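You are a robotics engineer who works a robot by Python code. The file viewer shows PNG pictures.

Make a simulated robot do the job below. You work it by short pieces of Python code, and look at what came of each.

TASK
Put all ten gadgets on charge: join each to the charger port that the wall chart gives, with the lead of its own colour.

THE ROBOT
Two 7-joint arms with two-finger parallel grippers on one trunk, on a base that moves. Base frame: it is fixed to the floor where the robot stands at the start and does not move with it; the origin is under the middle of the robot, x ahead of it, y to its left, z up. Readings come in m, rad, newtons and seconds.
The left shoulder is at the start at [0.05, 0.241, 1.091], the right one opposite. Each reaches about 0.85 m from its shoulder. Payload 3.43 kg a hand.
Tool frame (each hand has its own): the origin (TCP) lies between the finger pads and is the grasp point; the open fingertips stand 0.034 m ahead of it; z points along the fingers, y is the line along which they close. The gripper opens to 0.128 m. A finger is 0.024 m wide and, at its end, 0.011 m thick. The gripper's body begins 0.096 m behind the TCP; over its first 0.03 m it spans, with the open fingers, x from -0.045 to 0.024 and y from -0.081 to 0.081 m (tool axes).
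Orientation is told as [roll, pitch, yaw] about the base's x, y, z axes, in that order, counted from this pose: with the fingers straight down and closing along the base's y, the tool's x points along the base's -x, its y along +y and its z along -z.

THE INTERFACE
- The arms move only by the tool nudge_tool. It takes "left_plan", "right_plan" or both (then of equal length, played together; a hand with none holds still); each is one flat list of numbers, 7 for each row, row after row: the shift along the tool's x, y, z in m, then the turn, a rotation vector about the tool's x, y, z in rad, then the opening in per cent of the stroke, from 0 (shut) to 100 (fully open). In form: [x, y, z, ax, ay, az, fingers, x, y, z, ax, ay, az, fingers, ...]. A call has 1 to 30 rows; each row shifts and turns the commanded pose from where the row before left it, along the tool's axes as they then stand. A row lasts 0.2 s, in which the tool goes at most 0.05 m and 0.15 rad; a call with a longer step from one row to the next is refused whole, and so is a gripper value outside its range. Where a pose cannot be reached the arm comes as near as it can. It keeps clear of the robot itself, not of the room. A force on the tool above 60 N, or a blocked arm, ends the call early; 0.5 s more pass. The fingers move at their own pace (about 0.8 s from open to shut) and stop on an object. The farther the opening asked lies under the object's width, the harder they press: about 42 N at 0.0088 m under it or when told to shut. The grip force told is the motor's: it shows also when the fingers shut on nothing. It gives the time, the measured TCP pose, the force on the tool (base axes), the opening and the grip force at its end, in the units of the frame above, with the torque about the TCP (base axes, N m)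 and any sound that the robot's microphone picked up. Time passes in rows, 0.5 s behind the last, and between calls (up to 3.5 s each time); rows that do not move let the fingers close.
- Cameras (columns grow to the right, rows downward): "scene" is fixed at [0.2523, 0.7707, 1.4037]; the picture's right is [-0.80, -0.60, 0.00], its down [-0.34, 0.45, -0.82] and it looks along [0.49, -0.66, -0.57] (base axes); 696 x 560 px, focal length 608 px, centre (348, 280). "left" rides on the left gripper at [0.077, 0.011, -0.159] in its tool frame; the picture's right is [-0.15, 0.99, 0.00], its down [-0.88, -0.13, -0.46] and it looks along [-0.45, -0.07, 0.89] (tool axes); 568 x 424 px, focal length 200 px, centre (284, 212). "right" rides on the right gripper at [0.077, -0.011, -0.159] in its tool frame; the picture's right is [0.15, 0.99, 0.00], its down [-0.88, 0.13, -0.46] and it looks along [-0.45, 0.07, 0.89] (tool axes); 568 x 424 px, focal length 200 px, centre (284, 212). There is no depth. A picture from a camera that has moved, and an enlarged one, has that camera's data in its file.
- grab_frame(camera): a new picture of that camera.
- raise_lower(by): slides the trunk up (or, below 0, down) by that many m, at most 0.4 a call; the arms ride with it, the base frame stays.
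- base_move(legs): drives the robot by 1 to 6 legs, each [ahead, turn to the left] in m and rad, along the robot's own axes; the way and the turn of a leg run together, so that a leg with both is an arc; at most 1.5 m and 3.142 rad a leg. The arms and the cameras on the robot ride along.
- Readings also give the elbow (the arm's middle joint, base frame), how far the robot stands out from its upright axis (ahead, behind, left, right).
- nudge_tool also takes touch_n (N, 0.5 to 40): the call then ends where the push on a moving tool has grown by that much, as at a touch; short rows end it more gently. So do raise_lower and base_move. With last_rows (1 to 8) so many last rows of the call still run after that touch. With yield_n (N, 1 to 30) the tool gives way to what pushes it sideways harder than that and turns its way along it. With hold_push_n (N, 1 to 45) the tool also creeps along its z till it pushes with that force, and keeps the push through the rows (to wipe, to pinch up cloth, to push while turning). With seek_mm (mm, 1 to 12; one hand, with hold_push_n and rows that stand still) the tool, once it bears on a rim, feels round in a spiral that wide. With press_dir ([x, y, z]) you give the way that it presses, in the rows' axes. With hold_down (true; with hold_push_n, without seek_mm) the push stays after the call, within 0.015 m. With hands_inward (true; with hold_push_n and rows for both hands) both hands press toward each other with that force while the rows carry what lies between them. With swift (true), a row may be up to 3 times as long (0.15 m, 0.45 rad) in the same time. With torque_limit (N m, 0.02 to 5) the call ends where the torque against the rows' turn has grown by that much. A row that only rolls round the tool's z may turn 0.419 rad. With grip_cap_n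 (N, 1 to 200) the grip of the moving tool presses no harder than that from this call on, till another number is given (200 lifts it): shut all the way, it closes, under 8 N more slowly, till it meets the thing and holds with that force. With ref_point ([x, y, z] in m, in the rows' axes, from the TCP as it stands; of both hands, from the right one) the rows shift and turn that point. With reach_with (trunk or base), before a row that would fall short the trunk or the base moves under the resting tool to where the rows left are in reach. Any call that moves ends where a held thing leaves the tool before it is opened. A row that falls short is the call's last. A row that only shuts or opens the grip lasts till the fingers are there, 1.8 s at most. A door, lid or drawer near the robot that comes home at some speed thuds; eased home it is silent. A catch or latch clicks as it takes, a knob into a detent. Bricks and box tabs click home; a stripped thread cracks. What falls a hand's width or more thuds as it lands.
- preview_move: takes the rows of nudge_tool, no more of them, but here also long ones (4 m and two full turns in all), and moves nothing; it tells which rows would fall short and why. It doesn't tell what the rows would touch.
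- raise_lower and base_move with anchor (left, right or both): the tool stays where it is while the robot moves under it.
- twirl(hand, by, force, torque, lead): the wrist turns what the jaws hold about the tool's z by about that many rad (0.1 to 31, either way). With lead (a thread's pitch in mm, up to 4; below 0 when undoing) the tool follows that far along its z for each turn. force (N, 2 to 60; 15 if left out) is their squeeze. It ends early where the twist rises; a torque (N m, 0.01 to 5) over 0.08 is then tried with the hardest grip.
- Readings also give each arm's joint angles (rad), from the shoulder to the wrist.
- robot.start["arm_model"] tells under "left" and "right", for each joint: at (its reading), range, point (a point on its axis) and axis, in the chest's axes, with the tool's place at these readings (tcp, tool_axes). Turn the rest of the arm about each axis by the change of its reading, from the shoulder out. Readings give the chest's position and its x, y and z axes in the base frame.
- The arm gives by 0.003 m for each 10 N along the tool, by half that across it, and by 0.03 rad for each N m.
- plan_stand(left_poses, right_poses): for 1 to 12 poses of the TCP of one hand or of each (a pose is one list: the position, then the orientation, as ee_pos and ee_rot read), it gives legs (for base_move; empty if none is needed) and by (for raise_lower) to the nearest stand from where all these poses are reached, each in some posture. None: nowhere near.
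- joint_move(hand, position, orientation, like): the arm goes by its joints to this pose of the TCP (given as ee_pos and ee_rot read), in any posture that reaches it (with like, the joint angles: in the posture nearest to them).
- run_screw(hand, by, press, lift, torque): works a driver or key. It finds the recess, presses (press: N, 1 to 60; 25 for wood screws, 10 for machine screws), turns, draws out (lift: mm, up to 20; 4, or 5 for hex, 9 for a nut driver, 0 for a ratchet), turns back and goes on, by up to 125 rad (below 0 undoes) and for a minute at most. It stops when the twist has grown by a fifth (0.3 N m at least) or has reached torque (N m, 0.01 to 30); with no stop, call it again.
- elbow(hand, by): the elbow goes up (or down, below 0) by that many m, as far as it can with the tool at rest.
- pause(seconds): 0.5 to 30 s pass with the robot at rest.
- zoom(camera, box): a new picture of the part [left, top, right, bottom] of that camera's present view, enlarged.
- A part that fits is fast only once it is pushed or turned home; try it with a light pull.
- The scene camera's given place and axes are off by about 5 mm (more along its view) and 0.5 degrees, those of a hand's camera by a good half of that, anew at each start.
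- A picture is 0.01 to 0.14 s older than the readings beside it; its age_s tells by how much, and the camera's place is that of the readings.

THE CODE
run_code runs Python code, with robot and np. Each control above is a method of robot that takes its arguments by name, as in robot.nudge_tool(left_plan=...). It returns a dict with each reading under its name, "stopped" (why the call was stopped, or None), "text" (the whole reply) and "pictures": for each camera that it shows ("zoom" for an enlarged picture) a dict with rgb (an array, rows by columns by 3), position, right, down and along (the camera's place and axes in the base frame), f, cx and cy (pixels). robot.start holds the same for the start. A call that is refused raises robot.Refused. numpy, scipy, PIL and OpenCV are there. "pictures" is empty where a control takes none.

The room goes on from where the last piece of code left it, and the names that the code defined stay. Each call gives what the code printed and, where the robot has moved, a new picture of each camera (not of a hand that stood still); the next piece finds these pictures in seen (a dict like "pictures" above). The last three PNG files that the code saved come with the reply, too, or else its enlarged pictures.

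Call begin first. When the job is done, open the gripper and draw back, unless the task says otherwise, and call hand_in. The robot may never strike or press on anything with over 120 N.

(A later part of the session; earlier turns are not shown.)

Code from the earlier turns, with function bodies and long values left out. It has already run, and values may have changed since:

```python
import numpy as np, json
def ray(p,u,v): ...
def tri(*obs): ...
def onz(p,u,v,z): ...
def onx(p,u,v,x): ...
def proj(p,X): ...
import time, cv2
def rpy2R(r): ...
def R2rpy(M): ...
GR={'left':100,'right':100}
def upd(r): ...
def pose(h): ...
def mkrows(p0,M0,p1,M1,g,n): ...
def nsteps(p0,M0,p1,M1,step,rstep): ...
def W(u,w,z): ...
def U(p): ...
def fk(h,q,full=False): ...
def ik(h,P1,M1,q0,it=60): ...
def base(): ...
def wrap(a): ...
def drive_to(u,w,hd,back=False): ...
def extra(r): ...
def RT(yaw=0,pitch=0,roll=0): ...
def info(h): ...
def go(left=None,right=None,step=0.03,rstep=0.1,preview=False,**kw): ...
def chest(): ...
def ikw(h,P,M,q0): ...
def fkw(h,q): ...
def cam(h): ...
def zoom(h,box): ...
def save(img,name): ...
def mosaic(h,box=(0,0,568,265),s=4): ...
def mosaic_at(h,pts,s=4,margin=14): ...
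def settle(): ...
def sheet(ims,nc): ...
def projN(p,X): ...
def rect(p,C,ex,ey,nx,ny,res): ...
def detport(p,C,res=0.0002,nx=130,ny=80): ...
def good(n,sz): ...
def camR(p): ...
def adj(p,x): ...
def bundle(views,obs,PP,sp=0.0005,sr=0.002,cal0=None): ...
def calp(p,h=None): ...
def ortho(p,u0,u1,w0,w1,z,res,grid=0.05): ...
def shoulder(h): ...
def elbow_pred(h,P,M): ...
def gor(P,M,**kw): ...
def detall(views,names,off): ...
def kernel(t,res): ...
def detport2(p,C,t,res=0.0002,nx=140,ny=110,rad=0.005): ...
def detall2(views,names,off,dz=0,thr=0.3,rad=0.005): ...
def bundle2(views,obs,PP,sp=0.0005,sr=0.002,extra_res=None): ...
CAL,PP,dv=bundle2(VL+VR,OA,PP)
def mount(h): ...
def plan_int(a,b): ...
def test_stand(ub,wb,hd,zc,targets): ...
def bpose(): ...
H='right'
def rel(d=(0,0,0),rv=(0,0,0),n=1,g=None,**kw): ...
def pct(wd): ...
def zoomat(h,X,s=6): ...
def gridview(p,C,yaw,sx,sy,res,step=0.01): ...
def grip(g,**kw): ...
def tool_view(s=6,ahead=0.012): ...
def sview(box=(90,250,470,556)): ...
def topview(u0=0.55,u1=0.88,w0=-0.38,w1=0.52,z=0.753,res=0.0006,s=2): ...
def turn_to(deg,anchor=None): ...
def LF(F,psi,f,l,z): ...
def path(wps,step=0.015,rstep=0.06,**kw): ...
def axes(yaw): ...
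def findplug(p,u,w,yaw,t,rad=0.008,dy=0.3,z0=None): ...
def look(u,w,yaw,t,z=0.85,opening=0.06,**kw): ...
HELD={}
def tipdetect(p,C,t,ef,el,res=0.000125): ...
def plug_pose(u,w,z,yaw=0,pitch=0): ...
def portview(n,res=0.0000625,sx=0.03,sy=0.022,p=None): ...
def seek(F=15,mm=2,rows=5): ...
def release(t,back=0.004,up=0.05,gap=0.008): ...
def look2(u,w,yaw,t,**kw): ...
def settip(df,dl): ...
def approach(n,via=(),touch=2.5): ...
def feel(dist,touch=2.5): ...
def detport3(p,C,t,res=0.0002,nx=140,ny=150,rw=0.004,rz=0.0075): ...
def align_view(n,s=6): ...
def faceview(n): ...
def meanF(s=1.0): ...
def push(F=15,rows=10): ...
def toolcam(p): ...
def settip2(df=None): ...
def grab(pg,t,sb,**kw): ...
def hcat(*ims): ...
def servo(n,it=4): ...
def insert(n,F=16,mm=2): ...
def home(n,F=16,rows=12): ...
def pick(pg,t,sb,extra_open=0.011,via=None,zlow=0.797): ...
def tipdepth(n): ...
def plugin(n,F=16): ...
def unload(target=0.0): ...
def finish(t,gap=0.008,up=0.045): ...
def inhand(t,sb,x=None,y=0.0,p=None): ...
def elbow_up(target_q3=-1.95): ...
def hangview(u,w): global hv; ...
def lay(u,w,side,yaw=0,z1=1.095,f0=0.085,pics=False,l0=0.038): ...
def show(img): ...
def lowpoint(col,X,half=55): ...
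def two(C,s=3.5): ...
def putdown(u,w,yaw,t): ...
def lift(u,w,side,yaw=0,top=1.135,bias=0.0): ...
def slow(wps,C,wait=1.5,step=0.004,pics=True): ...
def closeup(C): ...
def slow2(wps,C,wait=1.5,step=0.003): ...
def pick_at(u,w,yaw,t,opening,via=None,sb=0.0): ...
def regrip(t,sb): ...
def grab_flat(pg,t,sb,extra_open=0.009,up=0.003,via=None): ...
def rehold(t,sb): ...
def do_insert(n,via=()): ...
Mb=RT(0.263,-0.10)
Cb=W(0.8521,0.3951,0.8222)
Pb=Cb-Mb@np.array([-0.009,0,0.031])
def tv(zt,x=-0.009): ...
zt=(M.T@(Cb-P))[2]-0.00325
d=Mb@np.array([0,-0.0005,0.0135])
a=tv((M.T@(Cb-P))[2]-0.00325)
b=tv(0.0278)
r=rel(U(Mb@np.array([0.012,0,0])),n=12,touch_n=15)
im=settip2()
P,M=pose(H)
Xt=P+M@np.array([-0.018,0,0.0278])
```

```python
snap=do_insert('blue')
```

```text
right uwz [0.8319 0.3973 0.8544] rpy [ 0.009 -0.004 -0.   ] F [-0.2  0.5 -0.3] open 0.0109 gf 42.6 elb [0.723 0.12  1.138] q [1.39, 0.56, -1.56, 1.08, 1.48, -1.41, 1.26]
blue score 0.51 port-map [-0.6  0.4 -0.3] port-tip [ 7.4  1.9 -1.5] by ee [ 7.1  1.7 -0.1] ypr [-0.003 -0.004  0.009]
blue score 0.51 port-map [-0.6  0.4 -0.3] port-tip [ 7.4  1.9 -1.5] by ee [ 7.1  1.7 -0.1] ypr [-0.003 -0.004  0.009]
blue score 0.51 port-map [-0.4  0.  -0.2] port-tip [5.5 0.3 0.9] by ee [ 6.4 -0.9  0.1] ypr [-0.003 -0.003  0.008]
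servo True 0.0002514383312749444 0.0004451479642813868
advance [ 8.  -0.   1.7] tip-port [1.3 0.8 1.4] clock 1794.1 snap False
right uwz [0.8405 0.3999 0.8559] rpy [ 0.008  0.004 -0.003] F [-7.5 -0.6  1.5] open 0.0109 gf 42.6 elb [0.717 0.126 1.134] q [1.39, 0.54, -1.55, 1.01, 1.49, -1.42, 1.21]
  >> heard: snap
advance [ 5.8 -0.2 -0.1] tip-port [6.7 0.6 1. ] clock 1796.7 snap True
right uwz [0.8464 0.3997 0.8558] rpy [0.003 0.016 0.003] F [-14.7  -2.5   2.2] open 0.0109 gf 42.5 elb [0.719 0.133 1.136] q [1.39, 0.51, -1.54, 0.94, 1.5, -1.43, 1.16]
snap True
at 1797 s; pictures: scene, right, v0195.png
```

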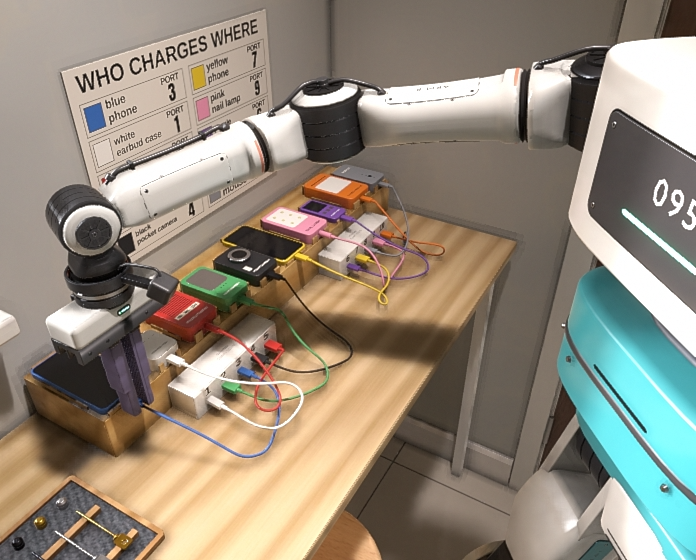

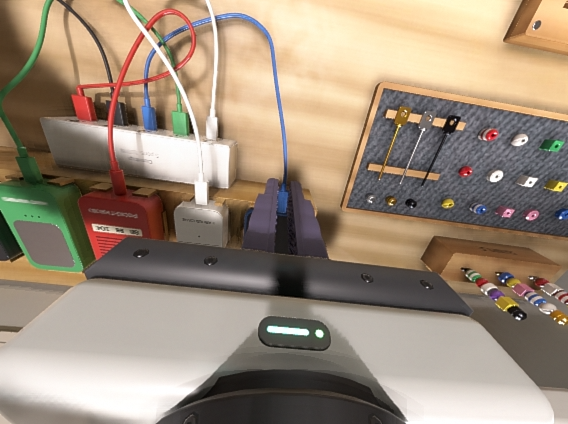

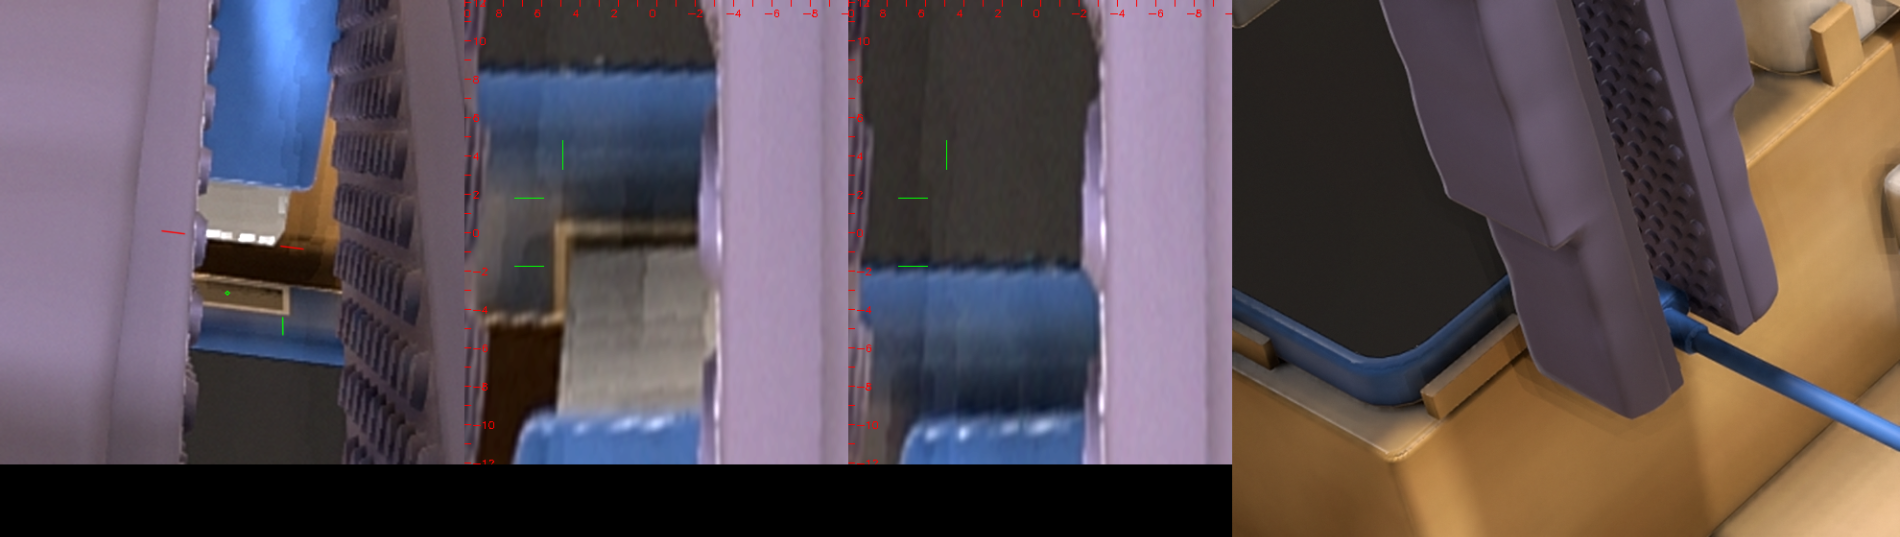

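```python
finish('C',gap=0.007,up=0.08)
GR[H]=pct(0.06)
def inspect_g(n):
    pu=U(PP[n]);path([(W(0.872,min(max(pu[1]+0.011,-0.30),0.40),0.945),RT(0))],step=0.02);settle()
    X=W(pu[0]-0.010,pu[1],pu[2]+0.003);im=gridview(zoomat(H,X,6),X,0,0.036,0.06,0.0001,step=0.005)
    cv2.putText(im,n,(130,590),0,0.8,(255,255,0),2);return im
ims=[inspect_g(n) for n in ('blue','white','red')]
path([(W(0.80,0.22,0.96),RT(0))],step=0.02);turn_to(32,'right');info(H)
ims+=[inspect_g(n) for n in ('green','black')]
show(hcat(*ims))
```

```text
pull test [ 2.2 -0.9  0.1] moved mm [-1.   0.  -0.3]
rest [ 0.4 -0.7  2.4]
base [ 0.2229  0.2022 32.3476]
right uwz [0.8008 0.2232 0.9609] rpy [-0.003 -0.005 -0.001] F [ 0.7 -0.1  0.7] open 0.0597 gf 0.1 elb [ 0.696 -0.057  1.178] q [1.53, 0.88, -1.48, 1.6, 1.54, -1.64, 1.28]
at 1820 s; pictures: scene, right, left, v0196.png
```

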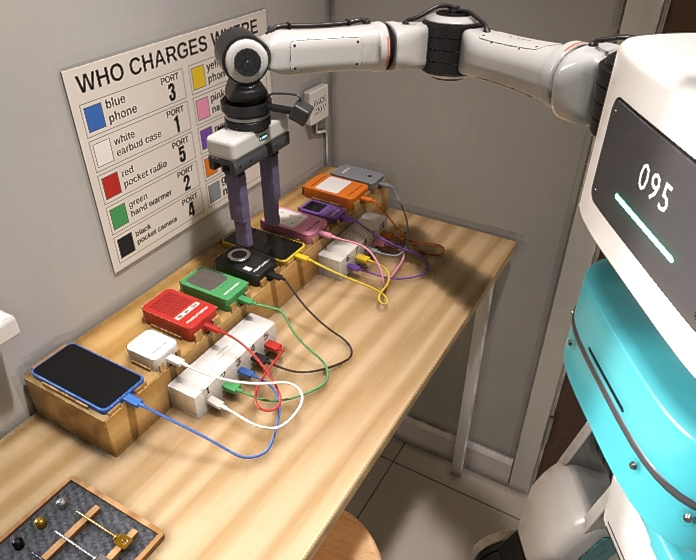

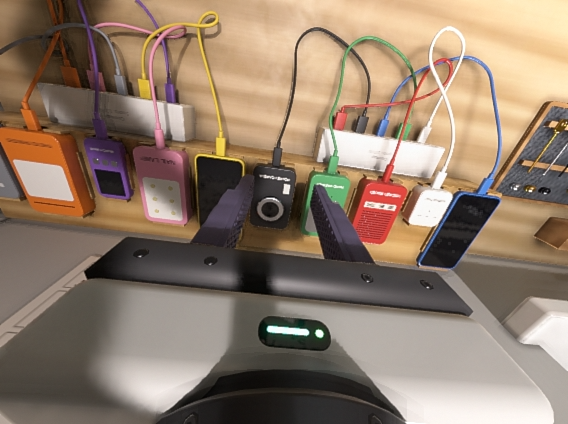

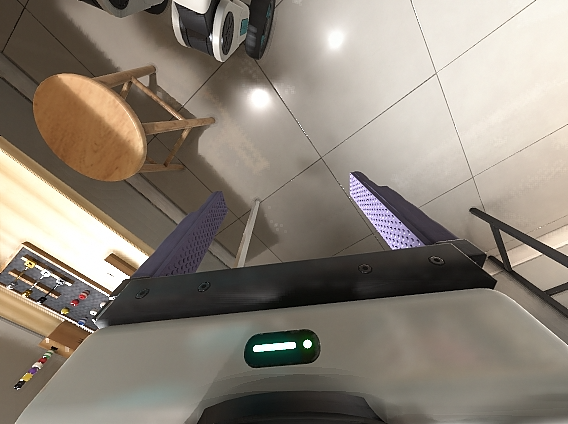

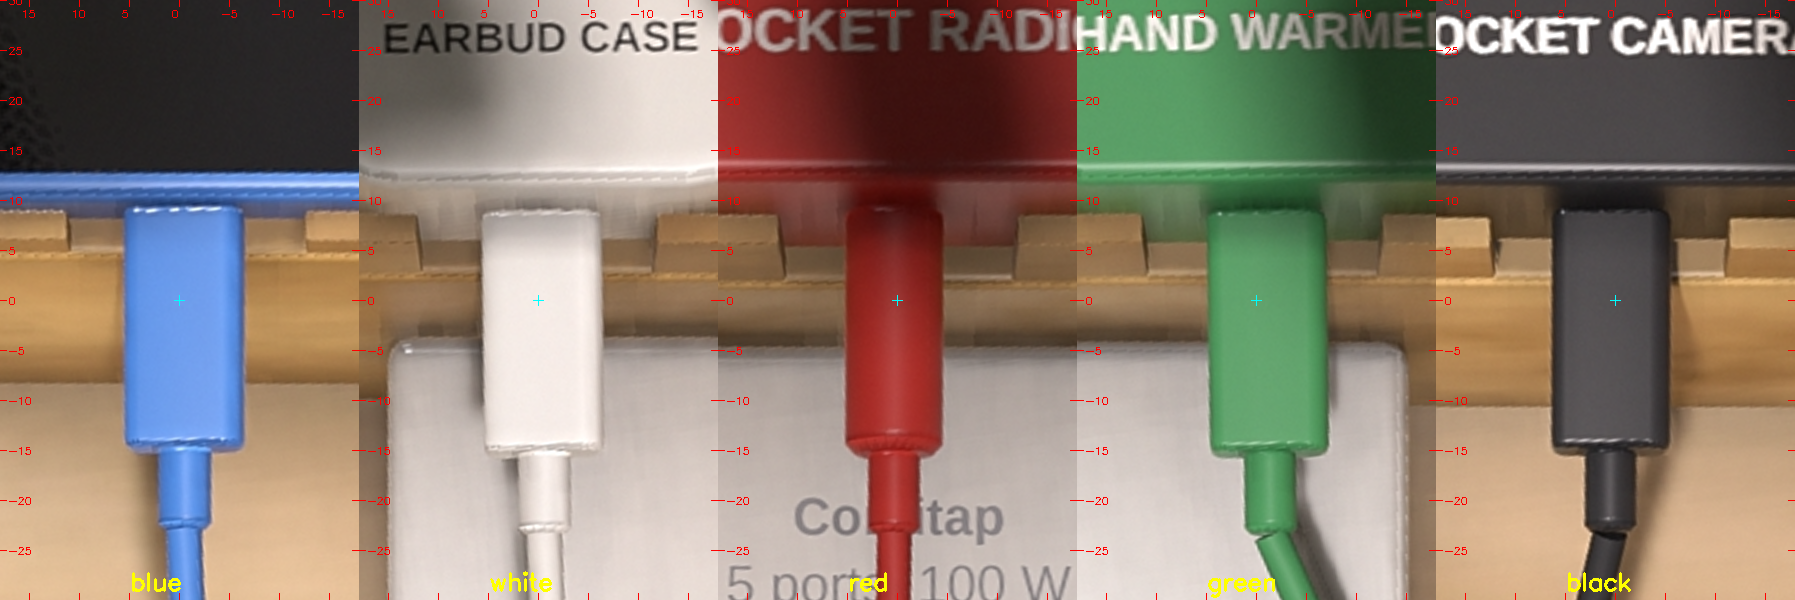

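```python
GR[H]=pct(0.05)
def inspect_g(n,u=0.85):
    pu=U(PP[n]);path([(W(u,min(max(pu[1]+0.011,-0.29),0.40),0.935),RT(0))],step=0.02);settle()
    X=W(pu[0]-0.010,pu[1],pu[2]+0.003);im=gridview(zoomat(H,X,6),X,0,0.036,0.06,0.0001,step=0.005)
    cv2.putText(im,n,(130,590),0,0.8,(255,255,0),2);return im
ims=[inspect_g('yellow',0.865),inspect_g('pink',0.865),inspect_g('purple',0.86),inspect_g('orange',0.845),inspect_g('grey',0.83)];info(H)
show(hcat(*ims))
path([(W(0.83,-0.13,0.95),RT(0,-0.1))],step=0.02);GR[H]=100;grip(100);settle();info(H)
p=calp(mosaic(H,(142,0,426,318),4),H)
show(ortho(p,0.66,0.85,-0.30,0.02,0.773,0.00022,grid=0.02))
```

```text
right uwz [ 0.8304 -0.2892  0.9338] rpy [-0.001 -0.001 -0.007] F [-0.4 -0.1  1.2] open 0.05 gf 0.0 elb [ 0.534 -0.26   1.192] q [1.37, 1.74, -1.47, 1.15, 1.64, -1.49, -0.03]
right uwz [ 0.8288 -0.1308  0.9512] rpy [-0.    -0.096  0.007] F [ 1.  -0.3  0.1] open 0.1278 gf 0.0 elb [ 0.534 -0.257  1.194] q [1.35, 1.74, -1.38, 1.67, 1.56, -1.46, 0.5]
at 1832 s; pictures: scene, right, v0197.png, v0198.png
```

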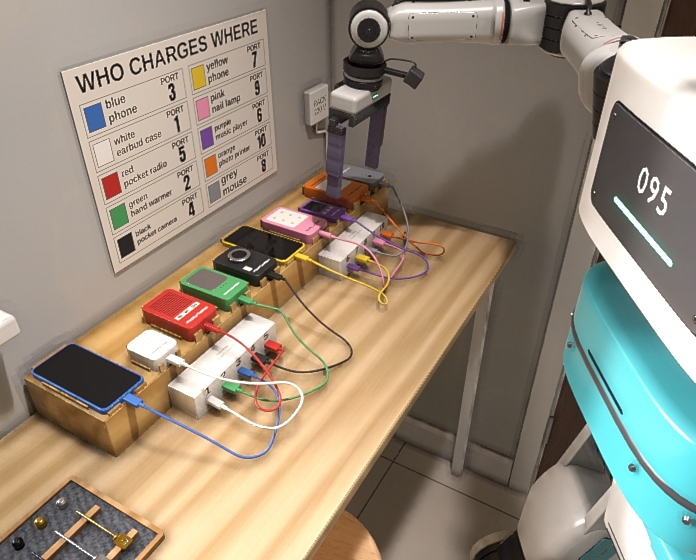

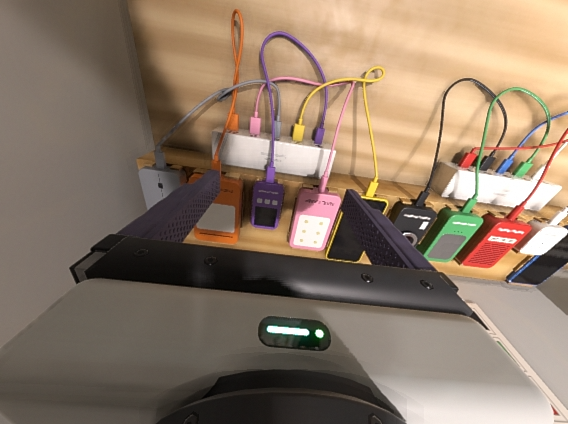

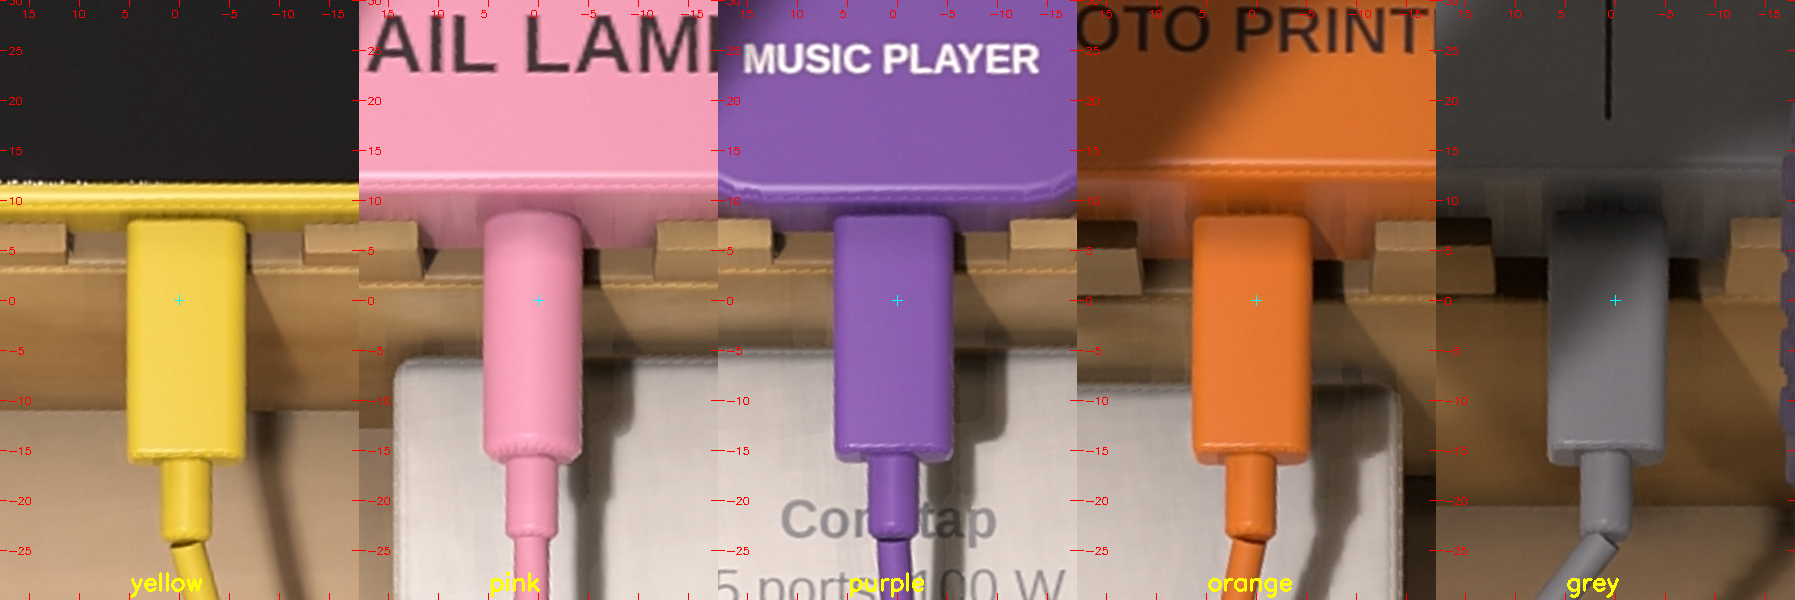

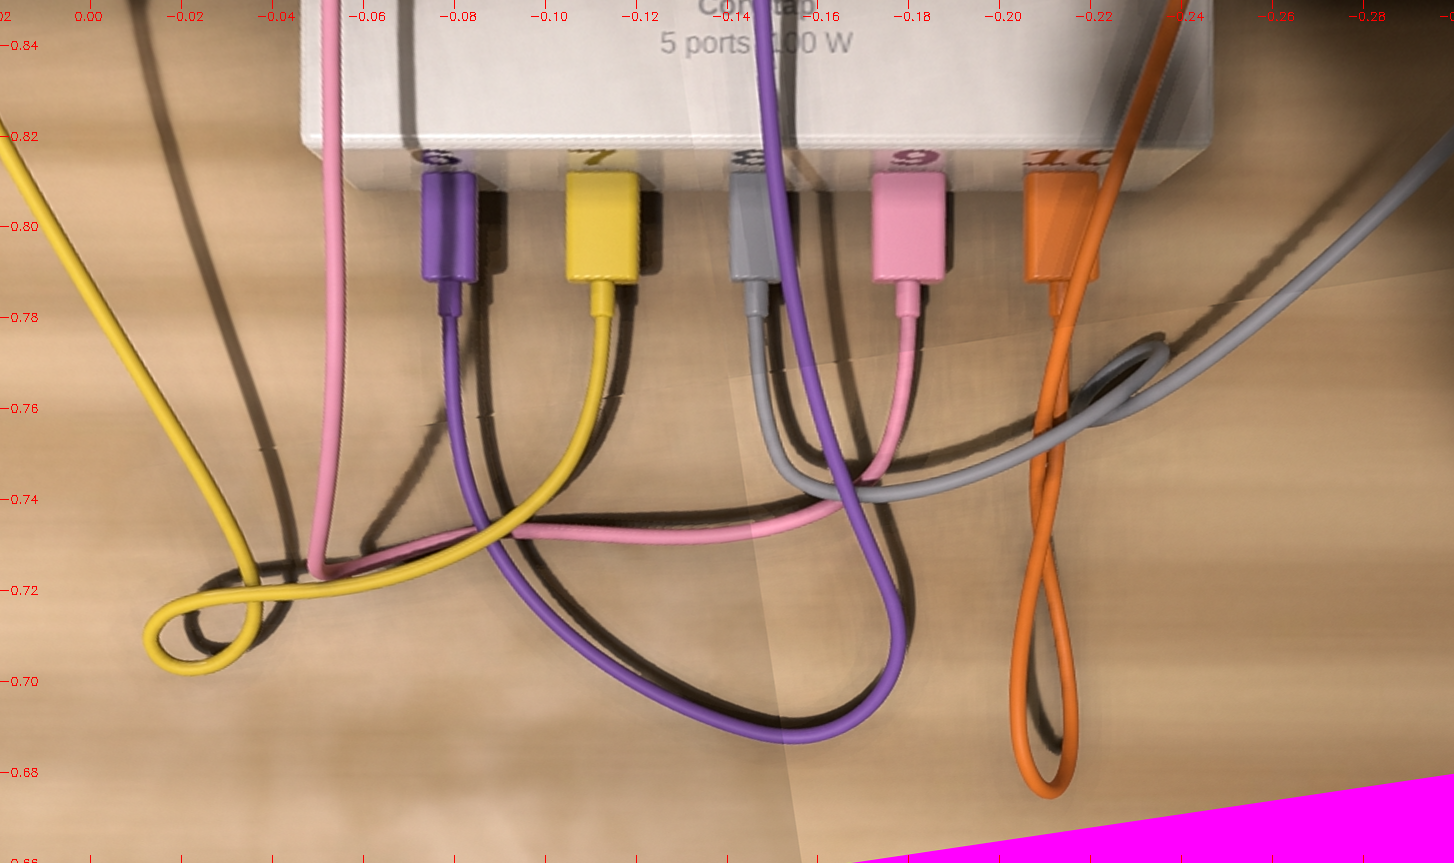

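```python
path([(W(0.78,0.02,1.0),RT(0,-0.1)),(W(0.66,0.20,1.03),RT(0.2,-0.15))],step=0.02);upd(robot.pause(seconds=5));info(H);info('left')
z=robot.zoom(camera='scene',box=[45,0,325,280]);z=z['pictures']['zoom']['rgb']
p=robot.grab_frame(camera='scene')['pictures']['scene']['rgb']
show(z);show(hcat(robot.start['pictures']['scene']['rgb'],p))
show(hcat(zoomat('scene',W(0.81,0.243,0.78),4.5)['rgb'],zoomat('scene',W(0.81,-0.15,0.78),5.5)['rgb']))
```

```text
right uwz [0.6624 0.2036 1.0292] rpy [-0.003 -0.155  0.195] F [ 0.1 -0.4  0.3] open 0.1278 gf 0.0 elb [ 0.687 -0.094  1.203] q [1.62, 1.0, -1.35, 2.25, 1.6, -1.77, 1.61]
left uwz [0.2387 0.6773 0.9108] rpy [-0.003 -0.004  1.058] F [ 0.4 -0.8 -0.2] open 0.1281 gf 0.1 elb [-0.064  0.666  1.16 ] q [1.96, 1.78, -2.09, 2.35, -1.73, 1.52, -2.06]
at 1842 s; pictures: scene, right, v0199.png, v0200.png, v0201.png
```

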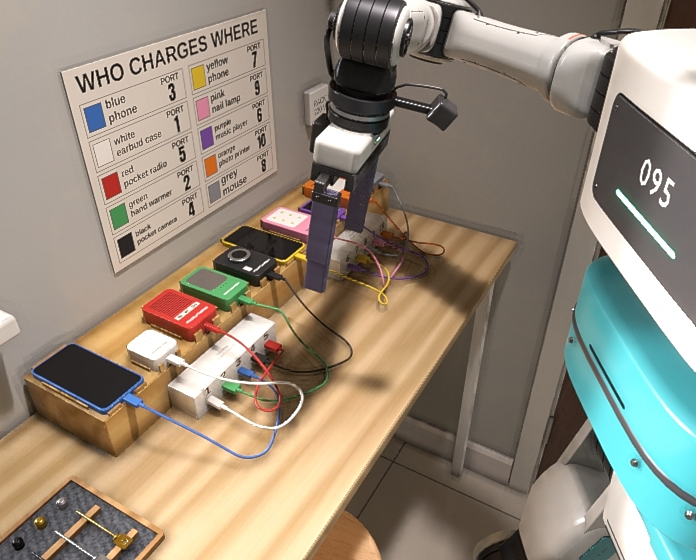

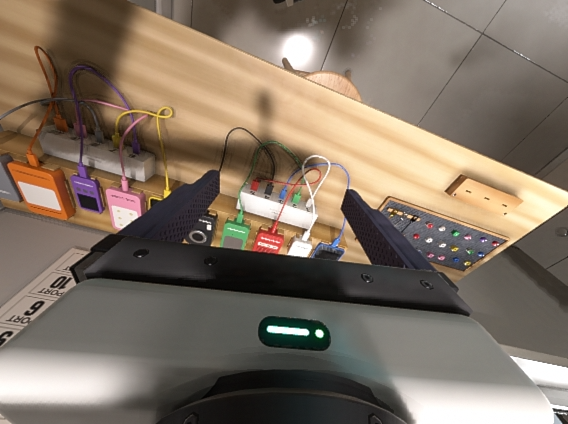

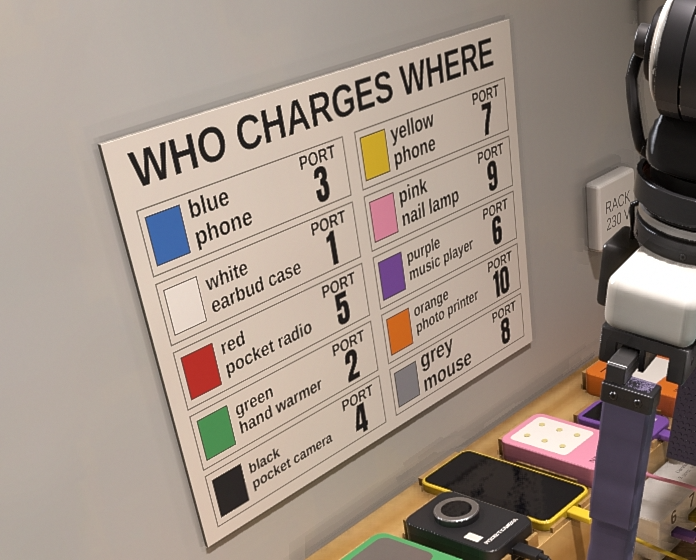

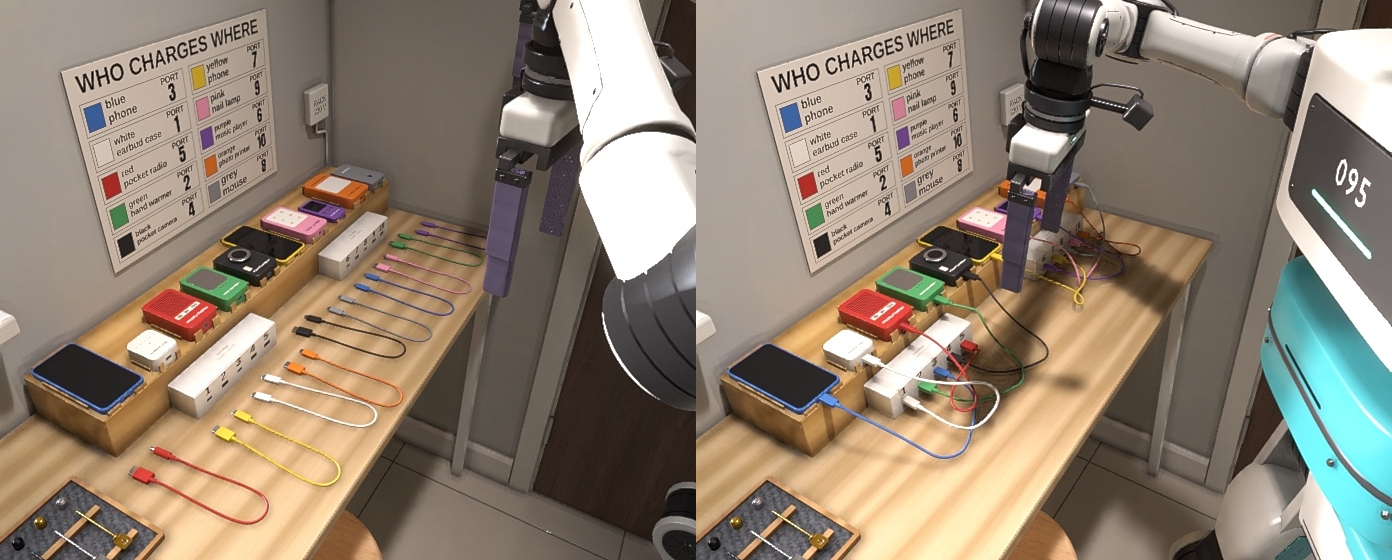

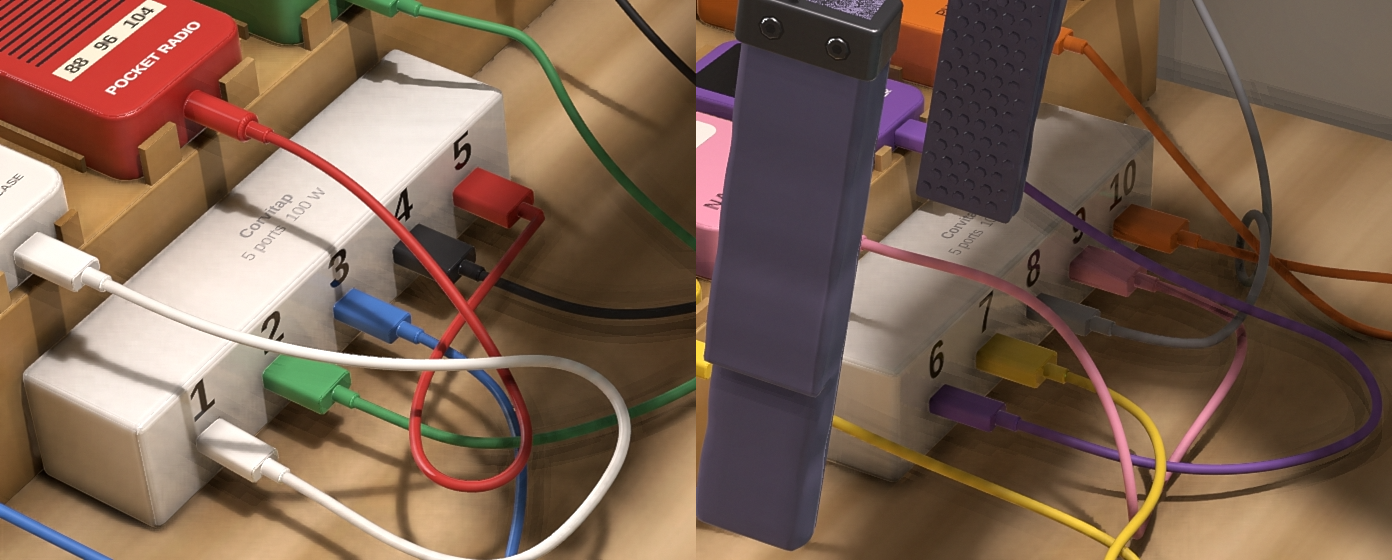

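Request:
hand_in()

```text
Handed in.
```

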